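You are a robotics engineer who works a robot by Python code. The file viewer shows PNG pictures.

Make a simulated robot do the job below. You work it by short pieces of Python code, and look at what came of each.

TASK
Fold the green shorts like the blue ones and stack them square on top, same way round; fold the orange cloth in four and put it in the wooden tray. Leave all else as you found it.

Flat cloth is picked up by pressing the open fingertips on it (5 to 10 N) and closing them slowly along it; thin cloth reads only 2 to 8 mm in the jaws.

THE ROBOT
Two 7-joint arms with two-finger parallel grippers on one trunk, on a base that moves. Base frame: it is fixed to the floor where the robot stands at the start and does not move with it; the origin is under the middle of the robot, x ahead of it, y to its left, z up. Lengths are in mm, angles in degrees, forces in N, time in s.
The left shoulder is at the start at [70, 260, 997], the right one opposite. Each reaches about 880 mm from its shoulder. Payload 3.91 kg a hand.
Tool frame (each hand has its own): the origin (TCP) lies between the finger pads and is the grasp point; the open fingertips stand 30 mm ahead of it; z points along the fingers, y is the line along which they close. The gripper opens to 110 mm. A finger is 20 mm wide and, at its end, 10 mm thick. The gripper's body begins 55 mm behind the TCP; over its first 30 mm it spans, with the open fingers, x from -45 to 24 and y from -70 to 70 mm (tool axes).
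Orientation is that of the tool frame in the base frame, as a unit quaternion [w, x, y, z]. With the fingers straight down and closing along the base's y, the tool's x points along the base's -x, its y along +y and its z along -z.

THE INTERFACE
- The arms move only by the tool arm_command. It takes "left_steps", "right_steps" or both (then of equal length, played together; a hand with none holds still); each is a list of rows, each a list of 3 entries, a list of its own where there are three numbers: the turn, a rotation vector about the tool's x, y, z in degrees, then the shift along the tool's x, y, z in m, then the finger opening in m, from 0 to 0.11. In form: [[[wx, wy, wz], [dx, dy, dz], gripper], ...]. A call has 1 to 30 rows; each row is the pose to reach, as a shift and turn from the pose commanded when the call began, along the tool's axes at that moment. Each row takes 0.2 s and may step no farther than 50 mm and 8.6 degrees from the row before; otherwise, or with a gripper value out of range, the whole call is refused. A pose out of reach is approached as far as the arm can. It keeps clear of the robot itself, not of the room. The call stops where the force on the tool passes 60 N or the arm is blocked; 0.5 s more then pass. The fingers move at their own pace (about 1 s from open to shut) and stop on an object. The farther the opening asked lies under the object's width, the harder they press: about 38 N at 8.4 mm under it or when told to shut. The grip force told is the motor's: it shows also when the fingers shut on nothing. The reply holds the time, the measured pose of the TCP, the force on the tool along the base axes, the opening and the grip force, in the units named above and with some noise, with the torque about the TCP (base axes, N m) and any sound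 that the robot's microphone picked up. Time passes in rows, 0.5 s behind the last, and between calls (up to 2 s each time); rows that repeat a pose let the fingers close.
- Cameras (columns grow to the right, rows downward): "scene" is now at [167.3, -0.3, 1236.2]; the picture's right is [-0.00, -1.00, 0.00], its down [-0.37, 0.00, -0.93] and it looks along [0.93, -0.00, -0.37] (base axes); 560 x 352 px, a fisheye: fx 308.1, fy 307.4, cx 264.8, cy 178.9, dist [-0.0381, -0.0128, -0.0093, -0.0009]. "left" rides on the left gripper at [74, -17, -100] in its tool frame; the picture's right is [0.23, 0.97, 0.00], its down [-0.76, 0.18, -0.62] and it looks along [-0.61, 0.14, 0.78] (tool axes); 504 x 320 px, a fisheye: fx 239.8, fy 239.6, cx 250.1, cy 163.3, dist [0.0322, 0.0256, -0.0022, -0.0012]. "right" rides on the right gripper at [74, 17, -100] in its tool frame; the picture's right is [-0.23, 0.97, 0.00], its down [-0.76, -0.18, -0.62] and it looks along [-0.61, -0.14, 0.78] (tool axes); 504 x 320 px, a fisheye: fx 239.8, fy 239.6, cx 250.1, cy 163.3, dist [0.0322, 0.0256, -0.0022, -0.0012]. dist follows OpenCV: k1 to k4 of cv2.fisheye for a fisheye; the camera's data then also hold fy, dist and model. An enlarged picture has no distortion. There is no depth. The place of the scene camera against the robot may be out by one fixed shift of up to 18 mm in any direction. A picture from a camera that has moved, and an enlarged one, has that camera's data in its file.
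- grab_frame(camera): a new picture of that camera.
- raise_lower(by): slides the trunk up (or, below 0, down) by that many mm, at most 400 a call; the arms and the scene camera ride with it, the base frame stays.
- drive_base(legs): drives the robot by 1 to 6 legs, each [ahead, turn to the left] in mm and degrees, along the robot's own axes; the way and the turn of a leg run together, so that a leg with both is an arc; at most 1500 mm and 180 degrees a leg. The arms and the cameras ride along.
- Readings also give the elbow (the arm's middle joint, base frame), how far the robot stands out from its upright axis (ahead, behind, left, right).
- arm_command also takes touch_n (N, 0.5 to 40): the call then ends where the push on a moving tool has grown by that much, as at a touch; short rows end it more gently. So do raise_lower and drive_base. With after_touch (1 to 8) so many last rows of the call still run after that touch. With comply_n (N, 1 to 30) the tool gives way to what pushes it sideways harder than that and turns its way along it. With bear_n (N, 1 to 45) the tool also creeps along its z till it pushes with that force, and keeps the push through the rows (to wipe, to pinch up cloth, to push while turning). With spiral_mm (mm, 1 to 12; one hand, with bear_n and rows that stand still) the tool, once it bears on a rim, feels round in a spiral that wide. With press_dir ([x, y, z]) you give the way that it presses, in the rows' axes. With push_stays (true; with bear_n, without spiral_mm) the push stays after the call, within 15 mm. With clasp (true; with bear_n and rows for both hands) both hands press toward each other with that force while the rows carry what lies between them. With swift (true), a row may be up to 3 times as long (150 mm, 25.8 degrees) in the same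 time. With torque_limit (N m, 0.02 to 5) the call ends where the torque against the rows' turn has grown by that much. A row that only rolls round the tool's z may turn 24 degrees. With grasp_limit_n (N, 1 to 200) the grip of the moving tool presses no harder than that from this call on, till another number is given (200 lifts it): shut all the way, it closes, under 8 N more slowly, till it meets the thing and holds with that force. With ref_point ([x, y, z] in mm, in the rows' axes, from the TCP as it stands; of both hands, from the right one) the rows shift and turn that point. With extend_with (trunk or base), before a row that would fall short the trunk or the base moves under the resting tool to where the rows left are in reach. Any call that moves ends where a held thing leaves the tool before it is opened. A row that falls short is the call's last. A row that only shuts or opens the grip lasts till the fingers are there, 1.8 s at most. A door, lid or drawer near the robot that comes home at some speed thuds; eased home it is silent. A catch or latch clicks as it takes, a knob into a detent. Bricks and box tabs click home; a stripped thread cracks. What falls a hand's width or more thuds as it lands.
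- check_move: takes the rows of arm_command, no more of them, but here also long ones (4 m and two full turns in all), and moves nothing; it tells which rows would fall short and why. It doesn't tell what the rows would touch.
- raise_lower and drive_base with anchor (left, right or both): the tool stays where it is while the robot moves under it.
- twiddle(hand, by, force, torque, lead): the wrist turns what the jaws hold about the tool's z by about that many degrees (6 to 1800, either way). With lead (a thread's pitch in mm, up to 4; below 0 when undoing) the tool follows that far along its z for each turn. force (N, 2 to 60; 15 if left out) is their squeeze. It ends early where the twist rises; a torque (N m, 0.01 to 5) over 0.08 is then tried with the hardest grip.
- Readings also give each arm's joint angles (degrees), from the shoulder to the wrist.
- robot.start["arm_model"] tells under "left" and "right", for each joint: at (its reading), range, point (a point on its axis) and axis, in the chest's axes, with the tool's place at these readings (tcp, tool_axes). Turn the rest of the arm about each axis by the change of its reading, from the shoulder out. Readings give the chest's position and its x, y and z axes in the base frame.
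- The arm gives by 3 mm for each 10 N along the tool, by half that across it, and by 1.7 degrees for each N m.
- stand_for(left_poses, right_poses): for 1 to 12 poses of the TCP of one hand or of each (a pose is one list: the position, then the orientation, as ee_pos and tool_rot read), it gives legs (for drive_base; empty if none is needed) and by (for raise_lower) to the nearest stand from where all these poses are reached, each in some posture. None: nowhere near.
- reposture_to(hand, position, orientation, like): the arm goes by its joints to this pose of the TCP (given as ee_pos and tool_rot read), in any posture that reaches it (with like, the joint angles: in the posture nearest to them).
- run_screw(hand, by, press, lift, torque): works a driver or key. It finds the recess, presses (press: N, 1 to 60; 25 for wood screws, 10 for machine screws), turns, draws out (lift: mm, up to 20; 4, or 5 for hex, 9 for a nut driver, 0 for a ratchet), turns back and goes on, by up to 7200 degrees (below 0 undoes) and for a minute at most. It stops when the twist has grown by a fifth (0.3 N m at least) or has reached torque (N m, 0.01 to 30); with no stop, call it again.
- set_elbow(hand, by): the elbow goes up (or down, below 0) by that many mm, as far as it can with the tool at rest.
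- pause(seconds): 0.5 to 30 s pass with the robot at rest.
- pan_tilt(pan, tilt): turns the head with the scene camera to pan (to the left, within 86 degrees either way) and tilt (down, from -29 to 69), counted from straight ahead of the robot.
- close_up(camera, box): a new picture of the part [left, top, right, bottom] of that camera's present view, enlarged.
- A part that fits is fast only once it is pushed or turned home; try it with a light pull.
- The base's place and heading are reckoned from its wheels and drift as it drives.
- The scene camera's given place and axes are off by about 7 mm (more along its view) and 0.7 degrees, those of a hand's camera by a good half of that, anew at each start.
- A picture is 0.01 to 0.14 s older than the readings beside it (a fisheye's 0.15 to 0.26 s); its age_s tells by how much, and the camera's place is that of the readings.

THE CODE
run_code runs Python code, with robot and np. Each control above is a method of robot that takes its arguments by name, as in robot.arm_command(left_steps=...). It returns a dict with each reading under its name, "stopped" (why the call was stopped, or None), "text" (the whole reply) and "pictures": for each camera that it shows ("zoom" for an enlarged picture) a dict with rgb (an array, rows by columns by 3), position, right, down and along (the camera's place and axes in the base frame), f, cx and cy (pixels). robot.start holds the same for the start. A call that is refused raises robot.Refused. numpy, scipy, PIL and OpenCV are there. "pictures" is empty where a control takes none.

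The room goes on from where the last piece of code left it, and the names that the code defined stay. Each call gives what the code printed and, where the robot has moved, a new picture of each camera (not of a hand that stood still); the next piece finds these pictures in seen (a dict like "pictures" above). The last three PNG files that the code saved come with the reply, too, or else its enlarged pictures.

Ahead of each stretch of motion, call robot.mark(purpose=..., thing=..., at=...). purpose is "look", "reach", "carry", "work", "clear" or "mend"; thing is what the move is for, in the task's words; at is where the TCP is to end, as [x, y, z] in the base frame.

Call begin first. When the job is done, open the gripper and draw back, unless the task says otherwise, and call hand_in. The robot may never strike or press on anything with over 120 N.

Request:
begin()

```text
The code runs in /workdir/runs/start0.
clock: 0.0
left_ee_pos: [569.7, 245.0, 1033.4]
left_tool_rot: [0.0, 0.0, 1.0, 0.0]
left_contact_force: [0.0, 0.0, 0.0]
left_moment: [0.0, 0.0, 0.0]
left_opening: 110.0
left_grip_force: 0.0
left_joint angles: [138.6, 13.9, -131.9, 72.1, -83.6, 51.9, 133.0]
left_elbow: [332.0, 329.0, 1263.0]
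right_ee_pos: [357.9, -147.4, 1049.2]
right_tool_rot: [0.001, 0.001, 1.0, -0.001]
right_contact_force: [0.0, 0.0, 0.0]
right_moment: [0.0, 0.0, 0.0]
right_opening: 110.0
right_grip_force: 0.0
right_joint angles: [142.2, 24.6, -90.3, 119.4, -83.7, 51.7, -172.2]
right_elbow: [289.0, -389.0, 1279.0]
trunk travel left (down, up): [-507.0, 433.0]
robot x, y, heading: [1.3, 0.6, -0.3]
stands out: [620.0, 280.0, 410.0, 450.0]
chest position: [0.2, -0.1, 997.0]
chest axes: [[1.0, 0.0, -0.0002], [0.0, 1.0, 0.0], [0.0002, 0.0, 1.0]]
head pan, tilt: [-0.2, 22.0]
at 0 s; pictures: scene, right, left
```

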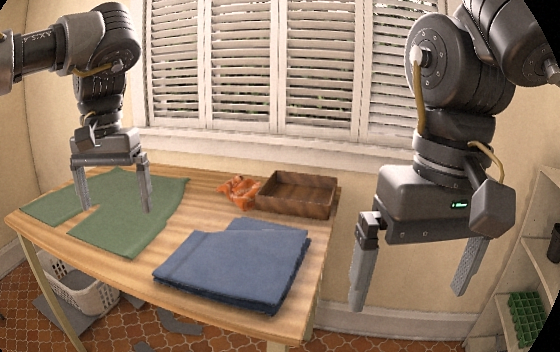

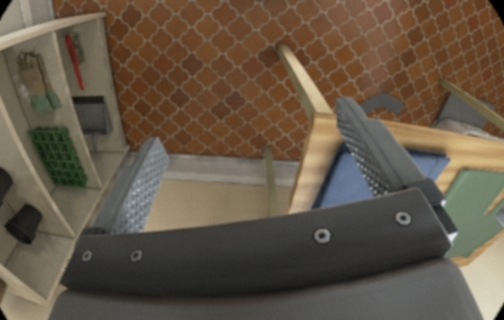

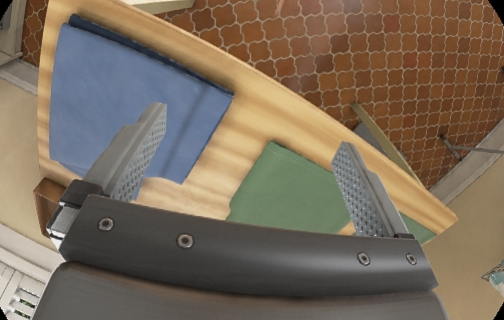

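```python
import numpy as np, cv2
from PIL import Image
print(robot.start.keys())
for k,v in robot.start['pictures'].items():
    print(k,{a:(b if a!='rgb' else b.shape) for a,b in v.items()})
print(robot.start['arm_model'])
r=robot.close_up(camera='scene',box=[0,150,200,275])
Image.fromarray(r['pictures']['zoom']['rgb']).save('a.png')
print({a:(b if a!='rgb' else b.shape) for a,b in r['pictures']['zoom'].items()})
r=robot.close_up(camera='scene',box=[140,200,330,330])
Image.fromarray(r['pictures']['zoom']['rgb']).save('b.png')
r=robot.close_up(camera='scene',box=[200,150,350,240])
Image.fromarray(r['pictures']['zoom']['rgb']).save('c.png')
```

```text
dict_keys(['stopped', 'text', 'clock', 'left_ee_pos', 'left_tool_rot', 'left_contact_force', 'left_moment', 'left_opening', 'left_grip_force', 'left_joint angles', 'left_elbow', 'right_ee_pos', 'right_tool_rot', 'right_contact_force', 'right_moment', 'right_opening', 'right_grip_force', 'right_joint angles', 'right_elbow', 'trunk travel left (down, up)', 'robot x, y, heading', 'stands out', 'chest position', 'chest axes', 'head pan, tilt', 'pictures', 'arm_model'])
scene {'position': array([ 1.6730e+02, -3.0000e-01,  1.2362e+03]), 'right': array([-0.0028, -1.    ,  0.    ]), 'down': array([-0.3743,  0.001 , -0.9273]), 'along': array([ 0.9273, -0.0026, -0.3743]), 'f': 308.1, 'cx': 264.8, 'cy': 178.9, 'fy': 307.4, 'dist': array([-0.0381, -0.0128, -0.0093, -0.0009]), 'model': 'fisheye', 'age_s': 0.215, 'rgb': (352, 560, 3)}
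right {'position': array([ 284.2, -130.2, 1149.9]), 'right': array([0.2289, 0.9735, 0.    ]), 'down': array([ 0.7594, -0.1786,  0.6256]), 'along': array([ 0.609 , -0.1432, -0.78  ]), 'f': 239.8, 'cx': 250.1, 'cy': 163.3, 'fy': 239.6, 'dist': array([ 0.0322,  0.0256, -0.0022, -0.0012]), 'model': 'fisheye', 'age_s': 0.232, 'rgb': (320, 504, 3)}
left {'position': array([ 496. ,  228.3, 1133.3]), 'right': array([-2.280e-01,  9.736e-01, -1.000e-04]), 'down': array([0.7606, 0.1782, 0.6242]), 'along': array([ 0.6078,  0.1423, -0.7812]), 'f': 239.8, 'cx': 250.1, 'cy': 163.3, 'fy': 239.6, 'dist': array([ 0.0322,  0.0256, -0.0022, -0.0012]), 'model': 'fisheye', 'age_s': 0.18, 'rgb': (320, 504, 3)}
{'left': {'at': [138.56, 13.93, -131.87, 72.06, -83.63, 51.91, 132.97], 'range': [[-66.0, 170.0], [-23.0, 147.0], [-147.0, 147.0], [2.0, 144.0], [-84.0, 84.0], [-115.0, 115.0], [-172.0, 172.0]], 'point': [[69.8, 187.8, 0.1], [69.8, 260.1, 0.1], [142.7, 287.5, 82.7], [332.1, 328.8, 265.9], [527.7, 200.4, 274.5], [569.3, 245.1, 226.7], [569.3, 245.1, 171.7]], 'axis': [[0.0, -1.0, 0.0], [-0.7497, 0.0, 0.6617], [-0.6423, -0.2407, -0.7277], [0.452, 0.6478, -0.6132], [-0.4203, -0.4517, -0.787], [-0.7317, 0.6816, -0.0004], [-0.0002, 0.0003, 1.0]], 'slides': [False, False, False, False, False, False, False], 'tcp': [569.3, 245.0, 36.7], 'tool_axes': [[-1.0, 0.0, -0.0002], [0.0, 1.0, -0.0003], [0.0002, -0.0003, -1.0]]}, 'right': {'at': [142.19, 24.55, -90.33, 119.37, -83.68, 51.67, -172.16], 'range': [[-66.0, 170.0], [-23.0, 147.0], [-147.0, 147.0], [2.0, 144.0], [-84.0, 84.0], [-115.0, 115.0], [-172.0, 172.0]], 'point': [[69.8, -187.8, 0.1], [69.8, -260.2, 0.1], [133.1, -307.3, 81.7], [288.8, -389.2, 282.1], [296.8, -155.3, 290.4], [357.2, -147.2, 242.4], [357.3, -147.3, 187.4]], 'axis': [[0.0,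 -1.0, 0.0], [0.7901, 0.0, -0.613], [0.5575, -0.4155, 0.7187], [-0.7886, 0.0052, 0.6148], [0.613, 0.084, 0.7856], [-0.134, 0.991, -0.0013], [0.0021, -0.0011, -1.0]], 'slides': [False, False, False, False, False, False, False], 'tcp': [357.6, -147.4, 52.4], 'tool_axes': [[-1.0, 0.0024, -0.0021], [0.0024, 1.0, -0.001], [0.0021, -0.0011, -1.0]]}}
{'position': array([ 1.6730e+02, -3.0000e-01,  1.2362e+03]), 'right': array([-0.0028, -1.    ,  0.    ]), 'down': array([-0.3743,  0.001 , -0.9273]), 'along': array([ 0.9273, -0.0026, -0.3743]), 'f': 486.6, 'cx': 664.2, 'cy': 192.6, 'age_s': 0.215, 'rgb': (560, 560, 3)}
at 0 s; pictures: a.png, b.png, c.png
```

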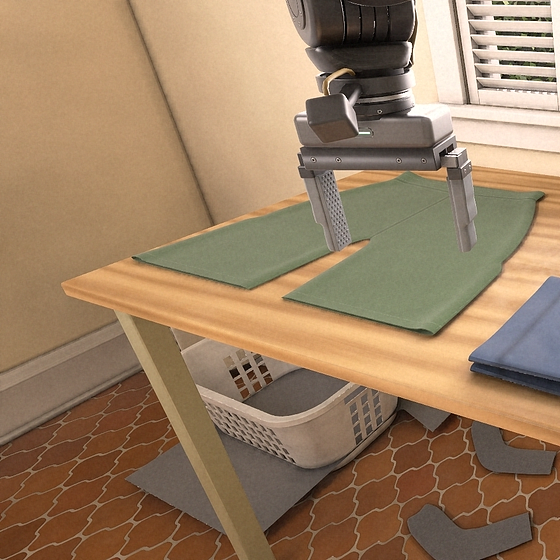

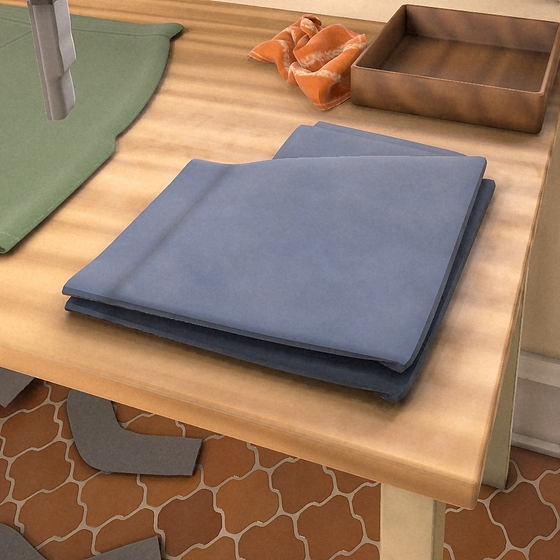

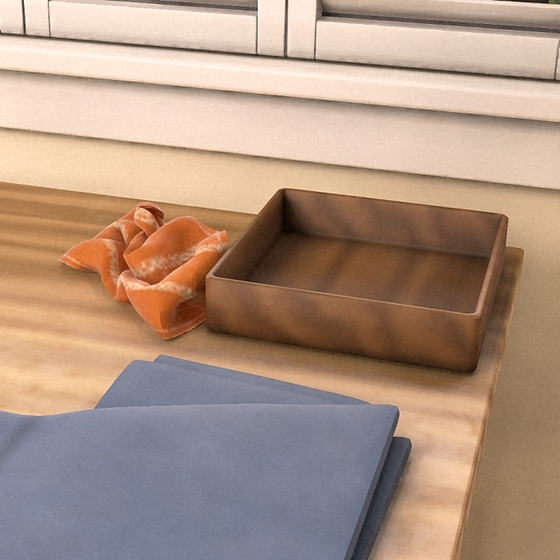

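```python
import pickle
def ray(c,u,v):
    x=(u-c['cx'])/c['f']; y=(v-c['cy'])/c.get('fy',c['f'])
    if c.get('model')=='fisheye':
        td=np.hypot(x,y); t=td; k=c['dist']
        for i in range(20):
            f=t*(1+k[0]*t**2+k[1]*t**4+k[2]*t**6+k[3]*t**8)-td
            df=1+3*k[0]*t**2+5*k[1]*t**4+7*k[2]*t**6+9*k[3]*t**8
            t-=f/df
        s=np.sin(t)/max(td,1e-9)
        d=np.array([x*s,y*s,np.cos(t)])
    else: d=np.array([x,y,1.])
    d=d[0]*np.array(c['right'])+d[1]*np.array(c['down'])+d[2]*np.array(c['along'])
    return d/np.linalg.norm(d)
def proj(c,P):
    P=np.asarray(P,float)-np.array(c['position'])
    x=P@np.array(c['right']);y=P@np.array(c['down']);z=P@np.array(c['along'])
    if c.get('model')=='fisheye':
        r=np.hypot(x,y);t=np.arctan2(r,z);k=c['dist']
        td=t*(1+k[0]*t**2+k[1]*t**4+k[2]*t**6+k[3]*t**8)
        s=td/np.maximum(r,1e-9)
        return np.stack([c['cx']+c['f']*x*s,c['cy']+c['fy']*y*s],-1)
    return np.stack([c['cx']+c['f']*x/z,c['cy']+c.get('fy',c['f'])*y/z],-1)
def onz(c,u,v,z):
    d=ray(c,u,v);p=np.array(c['position']);return p+d*(z-p[2])/d[2]
def tri(obs):
    A=np.zeros((3,3));b=np.zeros(3)
    for c,u,v in obs:
        d=ray(c,u,v);M=np.eye(3)-np.outer(d,d);A+=M;b+=M@np.array(c['position'])
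    P=np.linalg.solve(A,b)
    return P,[float(np.linalg.norm(np.cross(P-np.array(c['position']),ray(c,u,v)))) for c,u,v in obs]
def zoom(cam,box,name=None):
    z=robot.close_up(camera=cam,box=[int(b) for b in box])['pictures']['zoom']
    if name: Image.fromarray(z['rgb']).save(name)
    return z
np.set_printoptions(precision=1,suppress=True,linewidth=150)
S0=robot.start['pictures']
zA=zoom('scene',[0,150,200,275]);zB=zoom('scene',[140,200,330,330]);zC=zoom('scene',[200,150,350,240])
zL1=zoom('left',[30,0,250,220],'a.png')
zL2=zoom('left',[230,80,470,260],'b.png')
zR1=zoom('right',[280,60,504,260],'c.png')
```

```text
at 0 s; pictures: a.png, b.png, c.png
```

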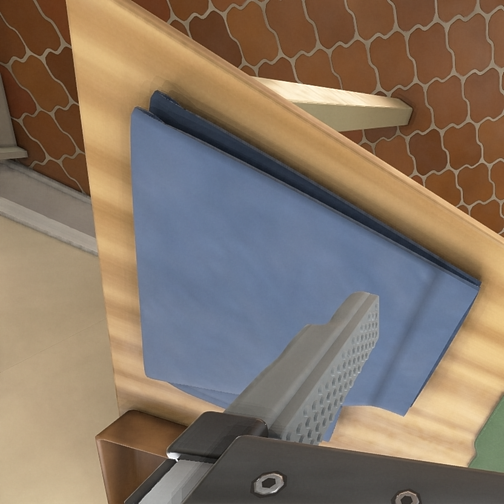

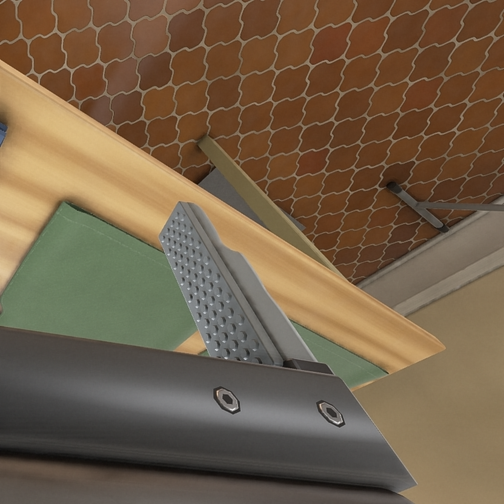

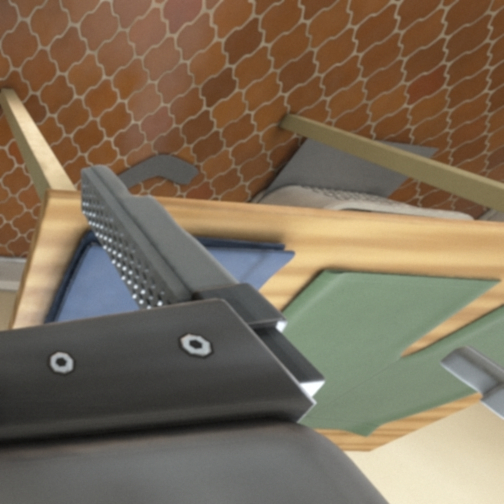

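```python
print('green near right hem',tri([(zA,435,334),(zL2,64,202),(zR1,328,270)]))
print('table near-left',tri([(zA,62,284),(zL2,445,346)]))
print('green left hem',tri([(zA,132,258),(zL2,388,373)]))
print('blue waist near',tri([(zB,63,288),(zL1,480,284),(zR1,294,253)]))
print('blue fold near',tri([(zB,408,366),(zL1,134,108)]))
print('blue fold far',tri([(zB,486,158),(zL1,146,376)]))
print('blue waist far',tri([(zB,192,159),(zL1,405,415)]))
print('table near right',tri([(zB,478,486),(zR1,48,192)]))
print('tray',tri([(zC,478,316),(zL1,96,437)]))
```

```text
green near right hem (array([692.5, 306.3, 814.2]), [8.303178938927424, 2.3515608135156394, 7.893988010565264])
table near-left (array([790.9, 892.8, 835.1]), [4.115152624881054, 4.115152624881363])
green left hem (array([854.5, 850.3, 844.1]), [2.952276027339572, 2.952276027339245])
blue waist near (array([626.1, 231.7, 831. ]), [9.064481707057956, 5.458924146779092, 6.091035691035031])
blue fold near (array([554.1, -20.8, 835.7]), [4.152676006153653, 4.152676006153603])
blue fold far (array([ 812.1, -108.1,  834.3]), [3.743782365062507, 3.7437823650624815])
blue waist far (array([804.2, 174.6, 838. ]), [4.796030292765911, 4.796030292765764])
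table near right (array([480.9, -65.2, 813.2]), [8.2899765154453, 8.28997651544557])
tray (array([ 906.3, -179.9,  855.6]), [3.233128024673106, 3.2331280246733125])
at 0 s; pictures: none, as the robot has not moved
```

```python
def ortho(cams,z,xr,yr,res=1.0,frame=None,grid=50,name=None):
    # image: up=+x, left=+y ; frame=(origin, angle deg)
    xs=np.arange(xr[1],xr[0],-res);ys=np.arange(yr[1],yr[0],-res)
    X,Y=np.meshgrid(xs,ys,indexing='ij')
    if frame is not None:
        o,a=frame;a=np.radians(a)
        Xw=o[0]+X*np.cos(a)-Y*np.sin(a);Yw=o[1]+X*np.sin(a)+Y*np.cos(a)
    else: Xw,Yw=X,Y
    P=np.stack([Xw,Yw,np.full_like(X,z)],-1)
    out=np.zeros(X.shape+(3,),np.uint8)
    for c in cams:
        uv=proj(c,P).astype(np.float32);h,w=c['rgb'].shape[:2]
        fr=((P-np.array(c['position']))@np.array(c['along']))>0
        m=(uv[...,0]>=0)&(uv[...,0]<w-1)&(uv[...,1]>=0)&(uv[...,1]<h-1)&fr
        im=cv2.remap(np.ascontiguousarray(c['rgb']),uv[...,0],uv[...,1],cv2.INTER_LINEAR)
        out[m]=im[m]
    if grid:
        ov=out.copy()
        for x in np.arange(np.ceil(xr[0]/grid)*grid,xr[1],grid):
            r=int(round((xr[1]-x)/res));cv2.line(ov,(0,r),(out.shape[1],r),(255,255,255),1)
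        for y in np.arange(np.ceil(yr[0]/grid)*grid,yr[1],grid):
            q=int(round((yr[1]-y)/res));cv2.line(ov,(q,0),(q,out.shape[0]),(255,255,255),1)
        out=cv2.addWeighted(out,0.75,ov,0.25,0)
        for x in np.arange(np.ceil(xr[0]/grid)*grid,xr[1],grid):
            r=int(round((xr[1]-x)/res));cv2.putText(out,str(int(x)),(2,r-2),cv2.FONT_HERSHEY_SIMPLEX,0.38,(255,255,0),1)
        for y in np.arange(np.ceil(yr[0]/grid)*grid,yr[1],grid):
            q=int(round((yr[1]-y)/res));cv2.putText(out,str(int(y)),(q+2,12),cv2.FONT_HERSHEY_SIMPLEX,0.38,(255,255,0),1)
    if name: Image.fromarray(out).save(name)
    return out
o=ortho([S0['scene'],zA,zB,zC],815,(-100,750),(-100,1200),1.1,frame=((481,-65),-19.4),name='a.png')
```

```text
at 0 s; pictures: a.png
```

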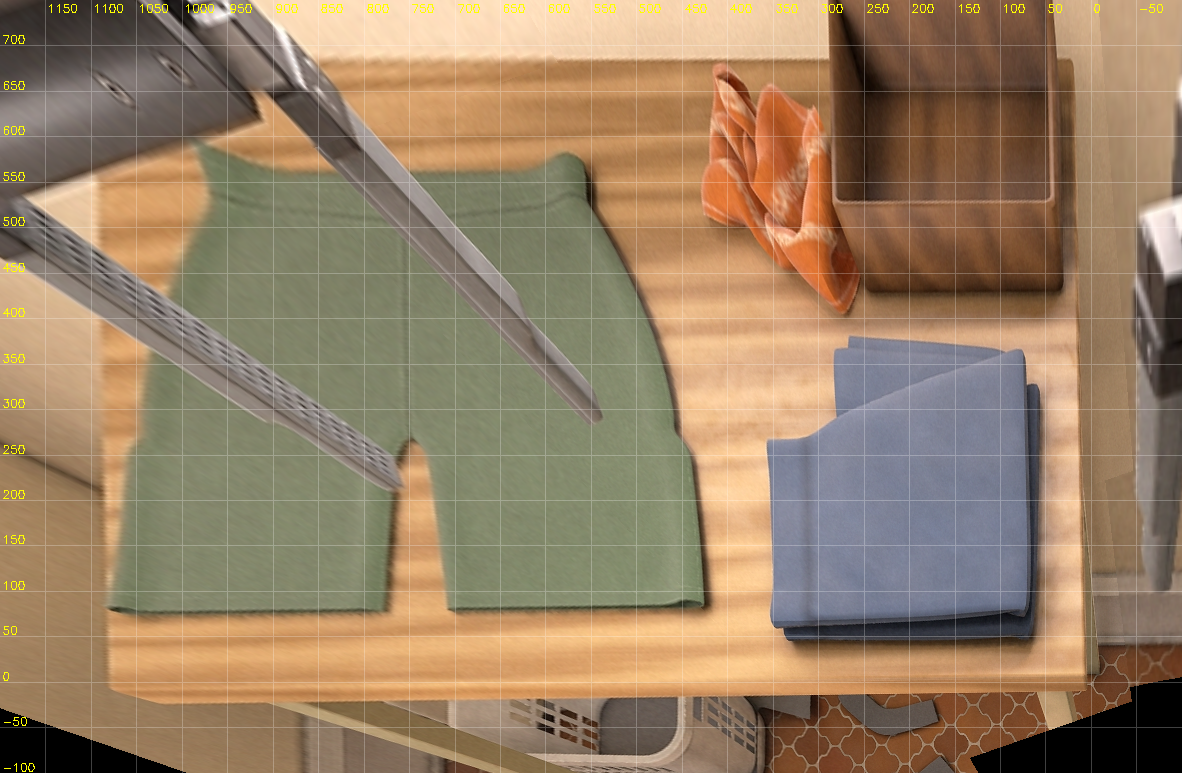

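```python
TF=((481,-65),-19.4)
o=ortho([S0['left'],S0['scene'],zA,zB],0,(-600,900),(-300,1500),2.0,frame=TF,grid=100,name='a.png')
z1=zoom('scene',[145,240,215,310],'b.png')
z2=zoom('scene',[245,225,335,320],'c.png')
```

```text
at 0 s; pictures: a.png, b.png, c.png
```

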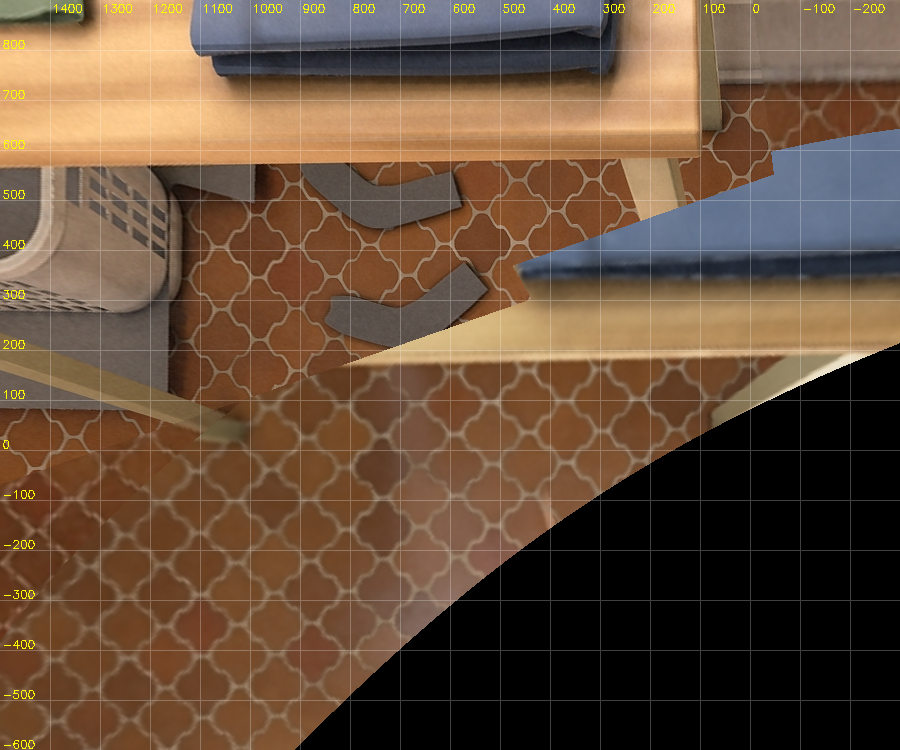

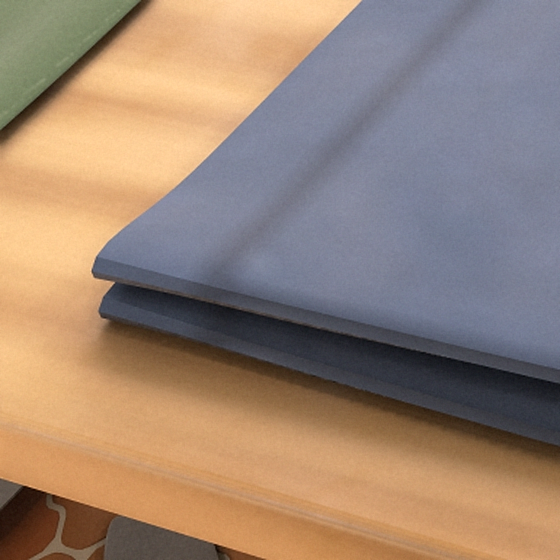

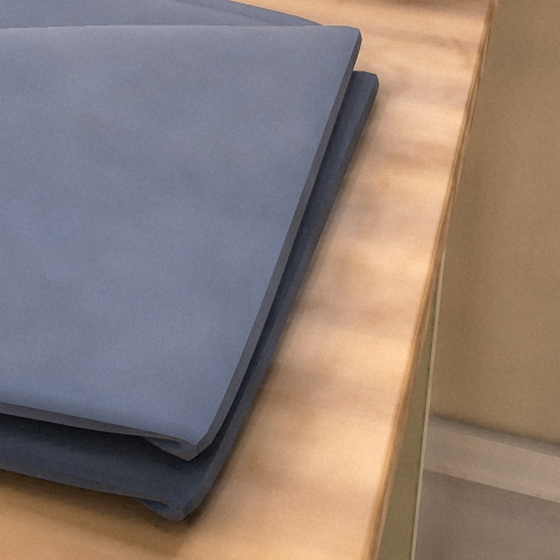

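```python
o=ortho([S0['right'],zR1],0,(-800,700),(-600,1200),2.0,frame=TF,grid=100,name='a.png')
o=ortho([S0['left'],zL1,zL2],0,(-800,700),(-300,1500),2.0,frame=TF,grid=100,name='b.png')
z2=zoom('scene',[190,200,280,260],'c.png')
```

```text
at 0 s; pictures: a.png, b.png, c.png
```

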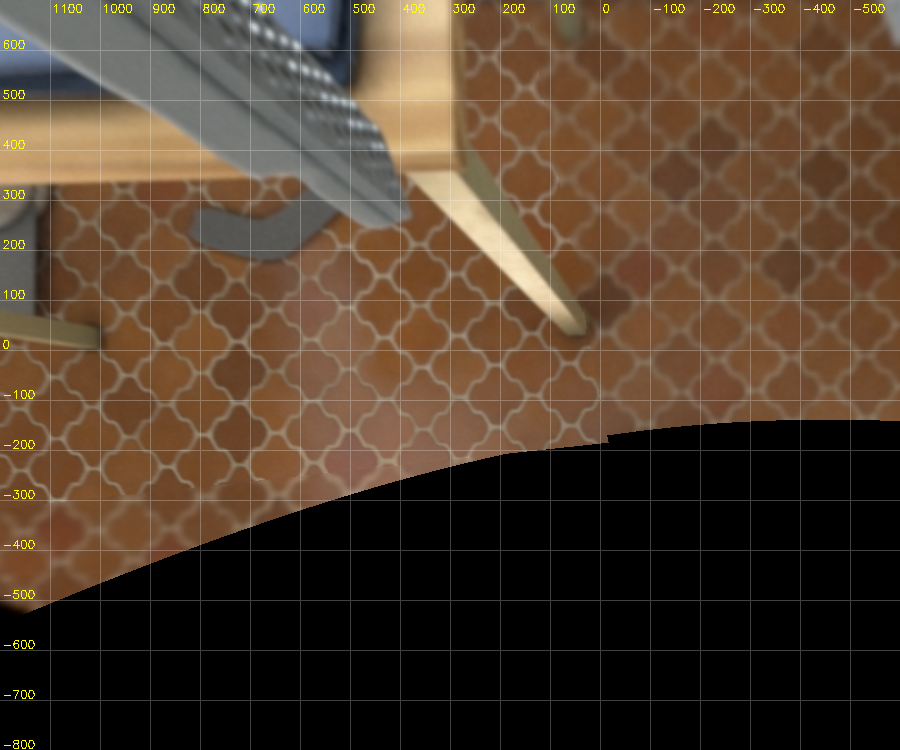

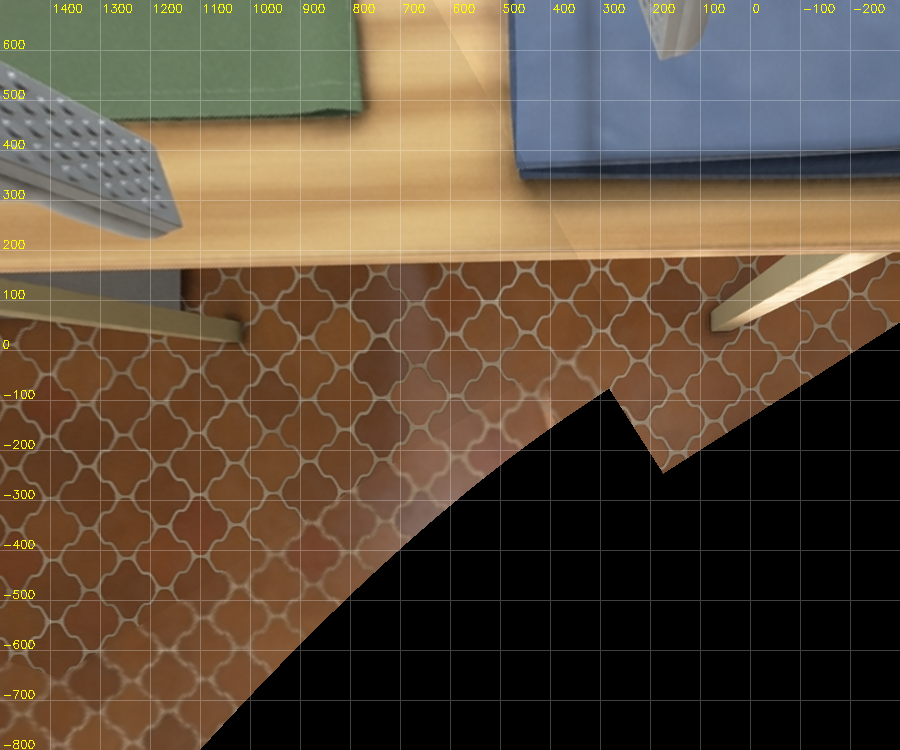

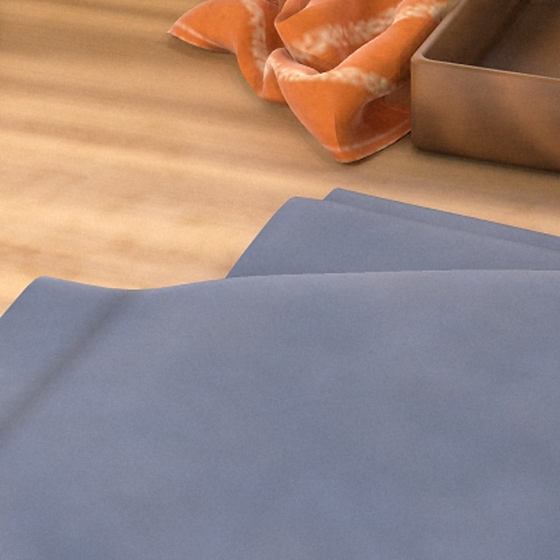

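```python
from scipy.spatial.transform import Rotation as Rot
from scipy.optimize import least_squares
TA=np.radians(-19.4);TO=np.array([481.,-65.])
def Rz(a):
    a=np.radians(a);return np.array([[np.cos(a),-np.sin(a),0],[np.sin(a),np.cos(a),0],[0,0,1.]])
def Ry(a): return Rot.from_euler('y',a,degrees=True).as_matrix()
def Rx(a): return Rot.from_euler('x',a,degrees=True).as_matrix()
def T2W(p): return Rz(TF[1])@np.array(p,float)+np.array([TF[0][0],TF[0][1],0])
def W2T(p): return Rz(-TF[1])@(np.array(p,float)-np.array([TF[0][0],TF[0][1],0]))
D0=np.diag([-1.,1,-1])
def q2R(q): return Rot.from_quat([q[1],q[2],q[3],q[0]]).as_matrix()
def R2q(R):
    q=Rot.from_matrix(R).as_quat();return [float(q[3]),float(q[0]),float(q[1]),float(q[2])]
def RT(yaw=0,pitch=0,roll=0):
    # tool orientation in table frame; pitch>0: fingers point ahead; roll>0: fingers point to the left
    return Rz(yaw)@Rx(roll)@Ry(-pitch)@D0
def poseW(p,R): return [float(x) for x in T2W(p)]+R2q(Rz(TF[1])@R)
def after(legs,st=(1.3,0.6,-0.3)):
    x,y,h=st
    for d,t in legs:
        n=20
        for i in range(n):
            h+=t/n/2;x+=d/n*np.cos(np.radians(h));y+=d/n*np.sin(np.radians(h));h+=t/n/2
    return W2T([x,y,0])[:2],h-TF[1]
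print(W2T(onz(zL2,390,186,0)),W2T(onz(zL2,445,228,0)),W2T(onz(zL2,500,197,0)),W2T(onz(zL2,360,290,0)))
for pit in (0,20,35):
  for nm,(L,R) in dict(a=([(95,1060,845),(95,450,845)],[(545,950,845),(545,560,845)]),b=([(545,950,845),(545,560,845)],[(95,1060,845),(95,450,845)])).items():
    r=robot.stand_for(left_poses=[poseW(p,RT(0,pit if p[0]>300 else 0)) for p in L],right_poses=[poseW(p,RT(0,pit if p[0]>300 else 0)) for p in R])
    print(pit,nm,r.get('text'), after(r['legs']) if r.get('legs') is not None else None)
for u in (400,500,550,600,650,700):
    r=robot.stand_for(left_poses=[poseW((u,750,845),RT())],right_poses=[poseW((u,350,845),RT())])
    print(u,r.get('text'), after(r['legs']) if r.get('legs') is not None else None)
```

```text
[-205.9 1729.1    0. ] [-224.7 2110.9    0. ] [-399.4 2118.4    0. ] [ 144.9 2187.5    0. ]
0 a legs: None
by: None None
0 b legs: None
by: None None
20 a legs: None
by: None None
20 b legs: None
by: None None
35 a legs: None
by: None None
35 b legs: None
by: None None
400 legs: [[0.0, 39.8], [585.8, 0.0], [0.0, -54.8]]
by: 0.0 (array([-171.7,  404.1]), 4.1)
500 legs: [[0.0, 29.7], [604.7, 0.0], [0.0, -44.7]]
by: 100.0 (array([-75.9, 357.5]), 4.099999999999998)
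550 legs: [[0.0, 32.0], [707.5, 0.0], [0.0, -47.0]]
by: 100.0 (array([-30. , 453.1]), 4.100000000000001)
600 legs: [[0.0, 33.7], [811.2, 0.0], [0.0, -48.7]]
by: 100.0 (array([ 16.2, 548.7]), 4.100000000000007)
650 legs: [[0.0, 33.7], [811.2, 0.0], [0.0, -48.7]]
by: 100.0 (array([ 16.2, 548.7]), 4.100000000000007)
700 legs: [[0.0, 33.7], [811.2, 0.0], [0.0, -48.7]]
by: 100.0 (array([ 16.2, 548.7]), 4.100000000000007)
at 0 s; pictures: scene
```

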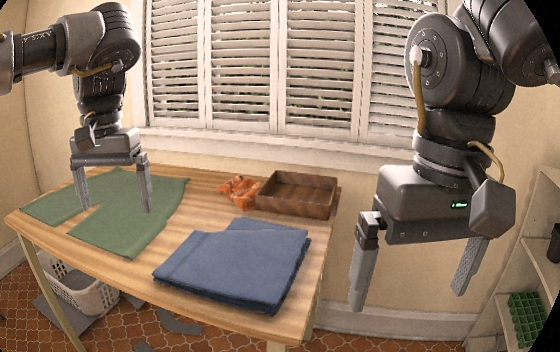

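```python
robot.mark(purpose='look',thing='floor and table edge in front of the robot',at=[569.7,245,1033.4])
r=robot.pan_tilt(pan=20,tilt=66)
print(r['text'])
```

```text
clock: 1.5
left_ee_pos: [569.7, 245.0, 1033.4]
left_tool_rot: [0.0, 0.0, 1.0, 0.0]
left_contact_force: [-0.1, 0.0, -0.1]
left_moment: [0.0, -0.01, 0.0]
left_opening: 110.0
left_grip_force: 0.1
left_joint angles: [138.6, 13.9, -131.9, 72.1, -83.6, 51.9, 133.0]
left_elbow: [332.0, 329.0, 1263.0]
right_ee_pos: [357.9, -147.4, 1049.2]
right_tool_rot: [0.001, 0.001, 1.0, -0.001]
right_contact_force: [0.0, -0.1, -0.1]
right_moment: [0.01, -0.01, 0.0]
right_opening: 110.0
right_grip_force: 0.1
right_joint angles: [142.2, 24.6, -90.3, 119.4, -83.7, 51.7, -172.2]
right_elbow: [289.0, -389.0, 1279.0]
trunk travel left (down, up): [-507.0, 433.0]
robot x, y, heading: [1.3, 0.6, -0.3]
stands out: [620.0, 280.0, 410.0, 450.0]
chest position: [0.2, -0.1, 997.0]
chest axes: [[1.0, 0.0, -0.0002], [0.0, 1.0, 0.0], [0.0002, 0.0, 1.0]]
head pan, tilt: [20.1, 66.1]
at 2 s; pictures: scene
```

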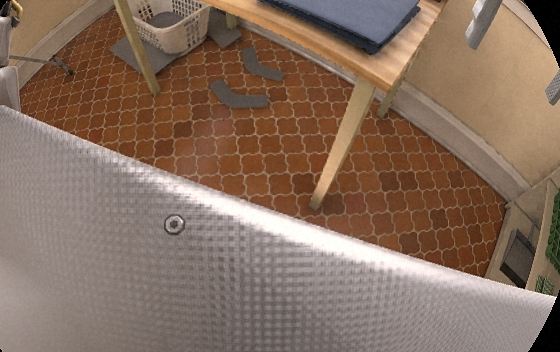

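```python
c=seen['scene'];print({a:b for a,b in c.items() if a!='rgb'})
for uv in [(0,105),(130,160),(250,200),(400,250),(550,296)]:
    print(uv,ray(c,*uv)*100,onz(c,*uv,1130),onz(c,*uv,0))
print('leg',W2T(onz(c,314,207,0)),W2T(onz(c,157,92,0)),'stand',W2T(onz(c,72,73,0)))
o=ortho([c],0,(-900,900),(-700,2100),2.8,frame=TF,grid=200,name='a.png')
AM=robot.start['arm_model']
def fk(h,q):
    m=AM[h];R=np.eye(3);t=np.zeros(3);pts=[]
    for i in range(7):
        p=np.array(m['point'][i]);a=np.array(m['axis'][i]);a=a/np.linalg.norm(a)
        pts.append(R@p+t)
        Ri=Rot.from_rotvec(a*np.radians(q[i]-m['at'][i])).as_matrix()
        t=t+R@(p-Ri@p);R=R@Ri
    return R@np.array(m['tcp'])+t,R@np.array(m['tool_axes']).T,np.array(pts)
for h in ('left','right'):
    print(fk(h,[0,0,0,2,0,0,0]))
    print(fk(h,[0,0,0,90,0,0,0]))
```

```text
{'position': array([ 115.9,   24. , 1160.4]), 'right': array([ 0.3, -0.9, -0. ]), 'down': array([-0.9, -0.3, -0.4]), 'along': array([ 0.4,  0.1, -0.9]), 'f': 308.1, 'cx': 264.8, 'cy': 178.9, 'fy': 307.4, 'dist': array([-0., -0., -0., -0.]), 'model': 'fisheye', 'age_s': 0.23}
(0, 105) [ 14.5  88.1 -45.1] [ 125.6   83.4 1130. ] [ 487.8 2290.4    0. ]
(130, 160) [ 24.9  54.5 -80.1] [ 125.3   44.7 1130. ] [476.2 813.9   0. ]
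(250, 200) [ 30.4  16.2 -93.9] [ 125.7   29.2 1130. ] [491.6 224.4   0. ]
(400, 250) [ 28.7 -34.8 -89.3] [ 125.7   12.2 1130. ] [ 489.2 -428.1    0. ]
(550, 296) [ 16.8 -81.1 -56.1] [ 125.  -20. 1130.] [  463.6 -1653.7     0. ]
leg [53.1 58.8  0. ] [  49.2 1032.6    0. ] stand [-188.4 1721.9    0. ]
(array([  87.3,  260.1, -878.7]), array([[-1.,  0.,  0.],
       [ 0.,  1.,  0.],
       [-0.,  0., -1.]]), array([[  69.8,  187.8,    0.1],
       [  69.8,  260.1,    0.1],
       [  69.8,  260.2, -113.4],
       [ 100.9,  260.1, -378.3],
       [  78.1,  260.2, -611.3],
       [  80.7,  260.1, -688.8],
       [  82.6,  260.1, -743.8]]))
(array([ 600.6,  260.1, -409.4]), array([[-0., -0.,  1.],
       [ 0.,  1.,  0.],
       [-1.,  0., -0.]]), array([[  69.8,  187.8,    0.1],
       [  69.8,  260.1,    0.1],
       [  69.8,  260.2, -113.4],
       [ 100.9,  260.1, -378.3],
       [ 333. ,  260.2, -409.3],
       [ 410.6,  260.1, -409.4],
       [ 465.6,  260.1, -409.4]]))
(array([  87.3, -260. , -878.7]), array([[-1.,  0.,  0.],
       [ 0.,  1.,  0.],
       [-0.,  0., -1.]]), array([[  69.8, -187.8,    0.1],
       [  69.8, -260.2,    0.1],
       [  69.8, -260.1, -113.4],
       [ 100.8, -260.1, -378.3],
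       [  77.9, -260.1, -611.3],
       [  80.6, -260.1, -688.9],
       [  82.6, -260.1, -743.8]]))
(array([ 600.5, -260. , -409.2]), array([[ 0., -0.,  1.],
       [ 0.,  1.,  0.],
       [-1.,  0.,  0.]]), array([[  69.8, -187.8,    0.1],
       [  69.8, -260.2,    0.1],
       [  69.8, -260.1, -113.4],
       [ 100.8, -260.1, -378.3],
       [ 332.9, -260.1, -409.3],
       [ 410.5, -260.1, -409.3],
       [ 465.5, -260.1, -409.3]]))
at 2 s; pictures: a.png
```

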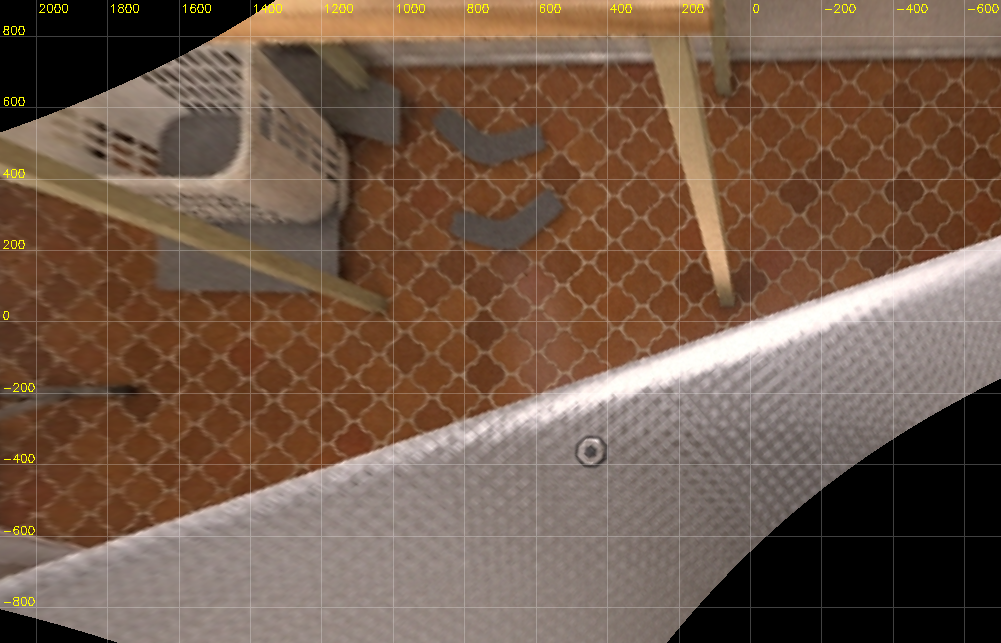

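```python
def _rod(a,t):
    K=np.array([[0,-a[2],a[1]],[a[2],0,-a[0]],[-a[1],a[0],0]]);return np.eye(3)+np.sin(t)*K+(1-np.cos(t))*K@K
MM={h:dict(P=np.array(AM[h]['point']),A=np.array(AM[h]['axis'])/np.linalg.norm(AM[h]['axis'],axis=1)[:,None],at=np.array(AM[h]['at']),rg=np.array(AM[h]['range']),tcp=np.array(AM[h]['tcp']),R=np.array(AM[h]['tool_axes']).T) for h in AM}
def fkj(h,q):
    m=MM[h];R=np.eye(3);t=np.zeros(3);pts=np.zeros((7,3));ax=np.zeros((7,3));dq=np.radians(q-m['at'])
    for i in range(7):
        p=m['P'][i];pts[i]=R@p+t;ax[i]=R@m['A'][i]
        Ri=_rod(m['A'][i],dq[i]);t=t+R@(p-Ri@p);R=R@Ri
    return R@m['tcp']+t,R@m['R'],pts,ax
def ik(h,p,R,q0,it=60,mg=3):
    m=MM[h];q=np.array(q0,float);lo=m['rg'][:,0]+mg;hi=m['rg'][:,1]-mg;q=np.clip(q,lo,hi)
    for k in range(it):
        pp,RR,pts,ax=fkj(h,q)
        E=R@RR.T;w=0.5*np.array([E[2,1]-E[1,2],E[0,2]-E[2,0],E[1,0]-E[0,1]]);s=np.linalg.norm(w);an=np.arctan2(s,(np.trace(E)-1)/2)
        w=w/max(s,1e-9)*an
        e=np.r_[(p-pp)/300,w]
        if np.linalg.norm(e)<0.002:break
        J=np.vstack([np.cross(ax,pp-pts).T/300,ax.T])
        fr=np.ones(7)
        for j in range(2):
            Jf=J*fr;d=Jf.T@np.linalg.solve(Jf@Jf.T+0.003*np.eye(6),e)
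            bl=((q<=lo+1e-6)&(d<0))|((q>=hi-1e-6)&(d>0))
            if not bl.any():break
            fr[bl]=0
        d=np.degrees(d);d*=min(1,20/max(np.abs(d).max(),1e-9));q=np.clip(q+d,lo,hi)
    return q,np.linalg.norm(e)*300,pts
SEED=[[138,14,-131,72,-83,52,0],[142,24,-90,119,-83,52,0],[60,40,-40,70,-40,-60,0],[90,60,-60,80,-60,0,0],[40,10,0,60,0,-80,0],[90,30,-90,60,-70,0,0]]
def ikbest(h,p,R):
    best=None
    for s in SEED:
        for j7 in (-90,90):
            s2=list(s);s2[6]=j7
            q,e,pts=ik(h,p,R,s2,40)
            if best is None or e<best[1]:best=(q,e,pts)
            if e<1:return best
    return best
def toChest(p,R,st):
    u0,v0,hd,zc=st
    return Rz(-hd)@(np.array(p,float)-np.array([u0,v0,zc])),Rz(-hd)@R
import time
t=time.time()
# max forward reach per tool pitch and chest height, lateral offset from shoulder
for zc in (950,1000,1100,1200):
    for pit in (0,20,35):
        out=[]
        for lat in (-250,0,250):
            lo,hi=300,1000
            while hi-lo>10:
                x=(lo+hi)/2
                q,e,_=ikbest('left',np.array([x,260+lat,845.-zc]),RT(0,pit))
                if e<2:lo=x
                else:hi=x
            out.append(int(lo))
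        print(zc,pit,out)
print(time.time()-t)
```

```text
950 0 [644, 753, 611]
950 20 [775, 819, 775]
950 35 [819, 868, 819]
1000 0 [710, 759, 710]
1000 20 [775, 825, 775]
1000 35 [825, 868, 825]
1100 0 [710, 759, 710]
1100 20 [775, 819, 775]
1100 35 [814, 863, 814]
1200 0 [693, 742, 693]
1200 20 [753, 803, 753]
1200 35 [792, 841, 792]
15.96089482307434
at 2 s; pictures: none, as the robot has not moved
```

```python
last=r
def relrow(p0,R0,p,R,g):
    return [[float(x) for x in Rot.from_matrix(R0.T@R).as_rotvec(degrees=True)],[float(x) for x in R0.T@(np.array(p,float)-p0)/1000],float(g)]
def cur(h): return np.array(last[h+'_ee_pos'],float),q2R(last[h+'_tool_rot'])
p0,R0=cur('right')
for z in (850,750,600,400):
    rows=[relrow(p0,R0,[400,-100,z],RT(0,0),0.0)]+[relrow(p0,R0,[x,0,z],RT(0,-30),0.0) for x in (350,300,275,250,225,200,175,150,125,100)]
    rr=robot.check_move(right_steps=rows)
    print(z,rr['text'][:1500]);print()
```

```text
850 right hand would fall short: row 9, 10, 11 (row 9: the arm would meet the robot's body; short by 18.0 mm and 0.0 degrees; the last pose is in reach with the trunk moved by 200.0 mm; with extend_with the robot looks for a place from which the rows are in reach)

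750 right hand would fall short: row 9, 10, 11 (row 9: the arm would meet the robot's body; short by 18.0 mm and 0.0 degrees; the last pose is in reach with the trunk moved by 100.0 mm; with extend_with the robot looks for a place from which the rows are in reach)

600 every row is in reach

400 right hand would fall short: row 1, 2, 3, 4 (row 1: joint 3, 7 at its end (1 is at the shoulder); short by 71.0 mm and 0.0 degrees; another posture of the arm reaches the last pose; with extend_with the robot looks for a place from which the rows are in reach)
at 2 s; pictures: scene
```

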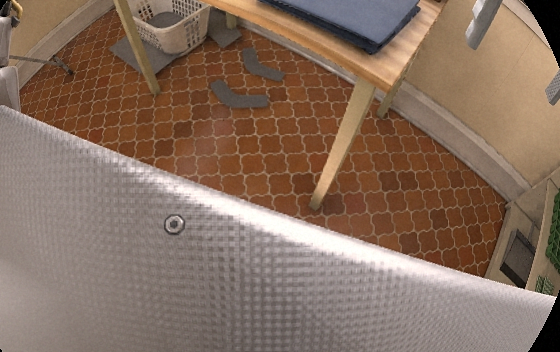

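```python
def probe(h,pts,R,pre=[]):
    p0,R0=cur(h)
    rows=[relrow(p0,R0,p,Rr,0.0) for p,Rr in pre]+[relrow(p0,R0,p,R,0.0) for p in pts]
    return robot.check_move(**{h+'_steps':rows})['text'].split('; the last')[0].split('; with extend')[0]
for y in (-100,-150,-200,-250):
    print(y,probe('right',[[x,y,780] for x in (300,250,200,175,150,125,100,50,0)],RT(0,-30)))
for x,y in ((150,-100),(150,-200),(250,-100),(250,-200),(300,-150),(350,-150),(100,-260),(100,-330)):
    print(x,y,probe('right',[[x,y,z] for z in (500,400,350,300,250,200,170,140)],RT(45,10),pre=[([400,-200,800],RT(45,0))]))
```

```text
-100 right hand would fall short: row 4, 5, 6, 7, 8, 9 (row 4: joint 4 at its end (1 is at the shoulder); short by 24.0 mm and 0.0 degrees
-150 right hand would fall short: row 3, 4, 5, 6, 7, 8, 9 (row 3: joint 4 at its end (1 is at the shoulder); short by 29.0 mm and 0.0 degrees
-200 right hand would fall short: row 3, 4, 5, 6, 7, 8, 9 (row 3: joint 4 at its end (1 is at the shoulder); short by 48.0 mm and 0.0 degrees
-250 right hand would fall short: row 1, 3, 4, 5, 6, 7, 8, 9 (row 1: joint 5, 7 at its end (1 is at the shoulder); short by 19.0 mm and 2.0 degrees
150 -100 right hand would fall short: row 1, 2, 3, 4, 5, 6, 7, 8, 9 (row 1: joint 1, 3, 7 at its end (1 is at the shoulder); short by 200.0 mm and 35.0 degrees; no clear posture reaches the last pose from here; it does with the base -200.0 mm ahead and 0.0 to the left and the trunk moved by -150.0
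150 -200 right hand would fall short: row 1, 2, 3, 4, 5, 6, 7, 8, 9 (row 1: joint 1, 3, 7 at its end (1 is at the shoulder); short by 200.0 mm and 35.0 degrees; no clear posture reaches the last pose from here; it does with the base -200.0 mm ahead and 0.0 to the left and the trunk moved by -150.0
250 -100 right hand would fall short: row 1, 2, 3, 4, 5, 6, 7, 8, 9 (row 1: joint 1, 3, 7 at its end (1 is at the shoulder); short by 200.0 mm and 35.0 degrees; no clear posture reaches the last pose from here; it does with the base -100.0 mm ahead and 0.0 to the left and the trunk moved by -150.0
250 -200 right hand would fall short: row 1, 2, 3, 4, 5, 6, 7, 8, 9 (row 1: joint 1, 3, 7 at its end (1 is at the shoulder); short by 200.0 mm and 35.0 degrees; no clear posture reaches the last pose from here; it does with the base -100.0 mm ahead and 0.0 to the left and the trunk moved by -150.0
300 -150 right hand would fall short: row 1, 2, 3, 4, 5, 6, 7, 8, 9 (row 1: joint 1, 3, 7 at its end (1 is at the shoulder); short by 200.0 mm and 35.0 degrees; no clear posture reaches the last pose from here; it does with the base -100.0 mm ahead and 0.0 to the left and the trunk moved by -150.0
350 -150 right hand would fall short: row 1, 2, 3, 4, 5, 6, 7, 8, 9 (row 1: joint 1, 3, 7 at its end (1 is at the shoulder); short by 200.0 mm and 35.0 degrees
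100 -260 right hand would fall short: row 1, 2, 3, 4, 5, 6, 7, 8, 9 (row 1: joint 1, 3, 7 at its end (1 is at the shoulder); short by 200.0 mm and 35.0 degrees; no clear posture reaches the last pose from here; it does with the base -200.0 mm ahead and 0.0 to the left and the trunk moved by -150.0
100 -330 right hand would fall short: row 1, 2, 3, 4, 5, 6, 7, 8, 9 (row 1: joint 1, 3, 7 at its end (1 is at the shoulder); short by 200.0 mm and 35.0 degrees; no clear posture reaches the last pose from here; it does with the base -100.0 mm ahead and 0.0 to the left and the trunk moved by -150.0
at 2 s; pictures: scene
```

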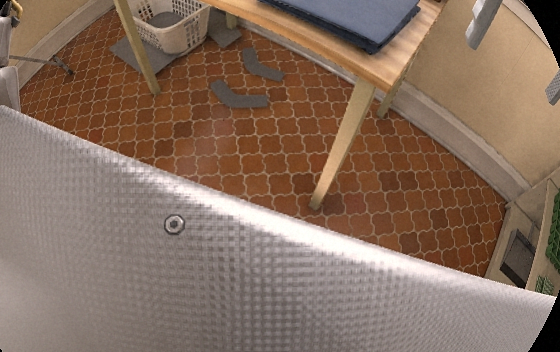

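```python
def clear_pose(h,p,R):
    p0,R0=cur(h)
    t=robot.check_move(**{h+'_steps':[relrow(p0,R0,p,R,0.0)]})['text']
    return t
for y in (0,150,260):
  for x in (100,200,260,300,340,400):
    res=[]
    for z in (330,280,230,180):
        d=np.array([x-70,y-260,z-997.]);L=np.linalg.norm(d)
        if L>872: res.append('-');continue
        d/=L;yy=np.array([0,1.,0])-d*d[1];yy/=np.linalg.norm(yy);R=np.c_[np.cross(yy,d),yy,d]
        t=clear_pose('left',[x,y,z],R)
        ok=('every row' in t) or ('another posture' in t)
        res.append(('ok' if ok else 'NO')+('(body)' if 'body' in t else ''))
    print(x,y,res)
```

```text
100 0 ['ok', 'NO', 'NO', 'NO']
200 0 ['ok', 'NO', 'NO', 'NO']
260 0 ['ok', 'NO', 'NO', '-']
300 0 ['ok', 'ok', 'NO', '-']
340 0 ['ok', 'ok', 'ok', '-']
400 0 ['ok', 'ok', '-', '-']
100 150 ['ok', 'NO', 'NO', 'NO']
200 150 ['ok', 'NO', 'NO', 'NO']
260 150 ['ok', 'NO', 'NO', 'NO']
300 150 ['ok', 'ok', 'ok', 'NO']
340 150 ['ok', 'ok', 'ok', 'NO(body)']
400 150 ['ok', 'ok', 'ok', '-']
100 260 ['ok', 'NO', 'NO', 'NO']
200 260 ['ok', 'NO', 'NO', 'NO']
260 260 ['ok', 'ok', 'ok', 'ok']
300 260 ['ok', 'ok', 'ok', 'ok']
340 260 ['ok', 'ok', 'ok', 'ok']
400 260 ['ok', 'ok', 'ok', '-']
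at 2 s; pictures: scene
```

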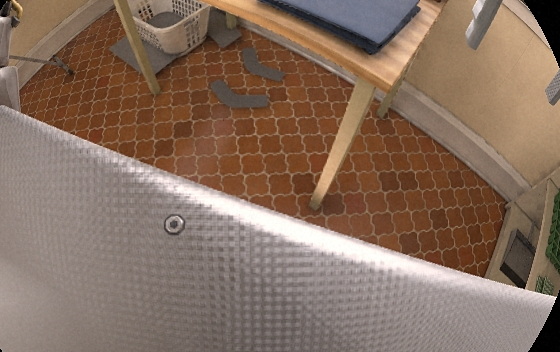

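```python
ZT=815.
def foldpath(u,v0,v1,a0,a1,n=9,hk=0.8):
    out=[]
    for s in np.linspace(0,1,n):
        th=np.pi*s;vc=(v0+v1)/2;rr=(v0-v1)/2
        tip=np.array([u,vc+rr*np.cos(th),ZT+8+hk*rr*np.sin(th)])
        R=RT(-90,a0+(a1-a0)*s)
        out.append((tip-30*R[:,2],R))
    return out
def margin(h,q):
    rg=MM[h]['rg'];return np.minimum(q-rg[:,0],rg[:,1]-q).min()
def track(h,path,st,full=False):
    best=None
    for s in SEED[:4]:
      for j7 in (-90,90):
        s2=list(s);s2[6]=j7
        p,R=toChest(*path[0],st);q,e,_=ik(h,p,R,s2,40)
        if e>25:
            if best is None or e+100<best[0]:best=(e+100,[q])
            continue
        es=[e];qs=[q]
        for P in path[1:]:
            p,R=toChest(*P,st);q,e,_=ik(h,p,R,q,25);es.append(e);qs.append(q)
        if best is None or max(es)<best[0]:best=(max(es),qs,es)
        if best[0]<1:return best
    return best
t=time.time()
W=foldpath(525,935,570,30,-45);H=foldpath(115,1045,460,30,-45)
for hd in (-45,-30,30,45):
    for v0 in (620,690,760,830):
        st=(-180,v0,hd,1110)
        a=track('right' if hd>0 else 'left',W,st);b=track('left' if hd>0 else 'right',H,st)
        print(hd,v0,'waist',round(a[0]),np.round(a[2]) if len(a)>2 else '','hem',round(b[0]),np.round(b[2]) if len(b)>2 else '')
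print(time.time()-t)
```

```text
-45 620 waist 127 [  0.   0.   0.   0.   0.   0.  27.  77. 127.] hem 501 
-45 690 waist 171 [  0.   0.   0.   0.   0.   5.  65. 118. 171.] hem 456 
-45 760 waist 223 [  0.   0.   0.   0.   0.  40. 104. 163. 223.] hem 415 
-45 830 waist 137 [  0.   0.   0.   0.   0.  19.  61. 101. 137.] hem 376 
-30 620 waist 91 [ 0.  0.  0.  0.  0.  0. 26. 58. 91.] hem 503 
-30 690 waist 114 [  0.   0.   0.   0.   0.   6.  42.  79. 114.] hem 458 
-30 760 waist 143 [  0.   0.   0.   0.   0.  21.  65. 106. 143.] hem 406 
-30 830 waist 200  hem 361 
30 620 waist 204  hem 303 
30 690 waist 157  hem 312 
30 760 waist 109 [ 21.   0.  25.  62.  92. 109. 109.  95.  70.] hem 306 
30 830 waist 117 [  0.  24.  57.  88. 110. 117. 109.  89.  62.] hem 265 
45 620 waist 141  hem 253 
45 690 waist 129  hem 293 
45 760 waist 129  hem 272 
45 830 waist 154 [ 22.   0.   0.   0.  14. 154.   0.   0.   0.] hem 258 
4.495549440383911
at 2 s; pictures: none, as the robot has not moved
```

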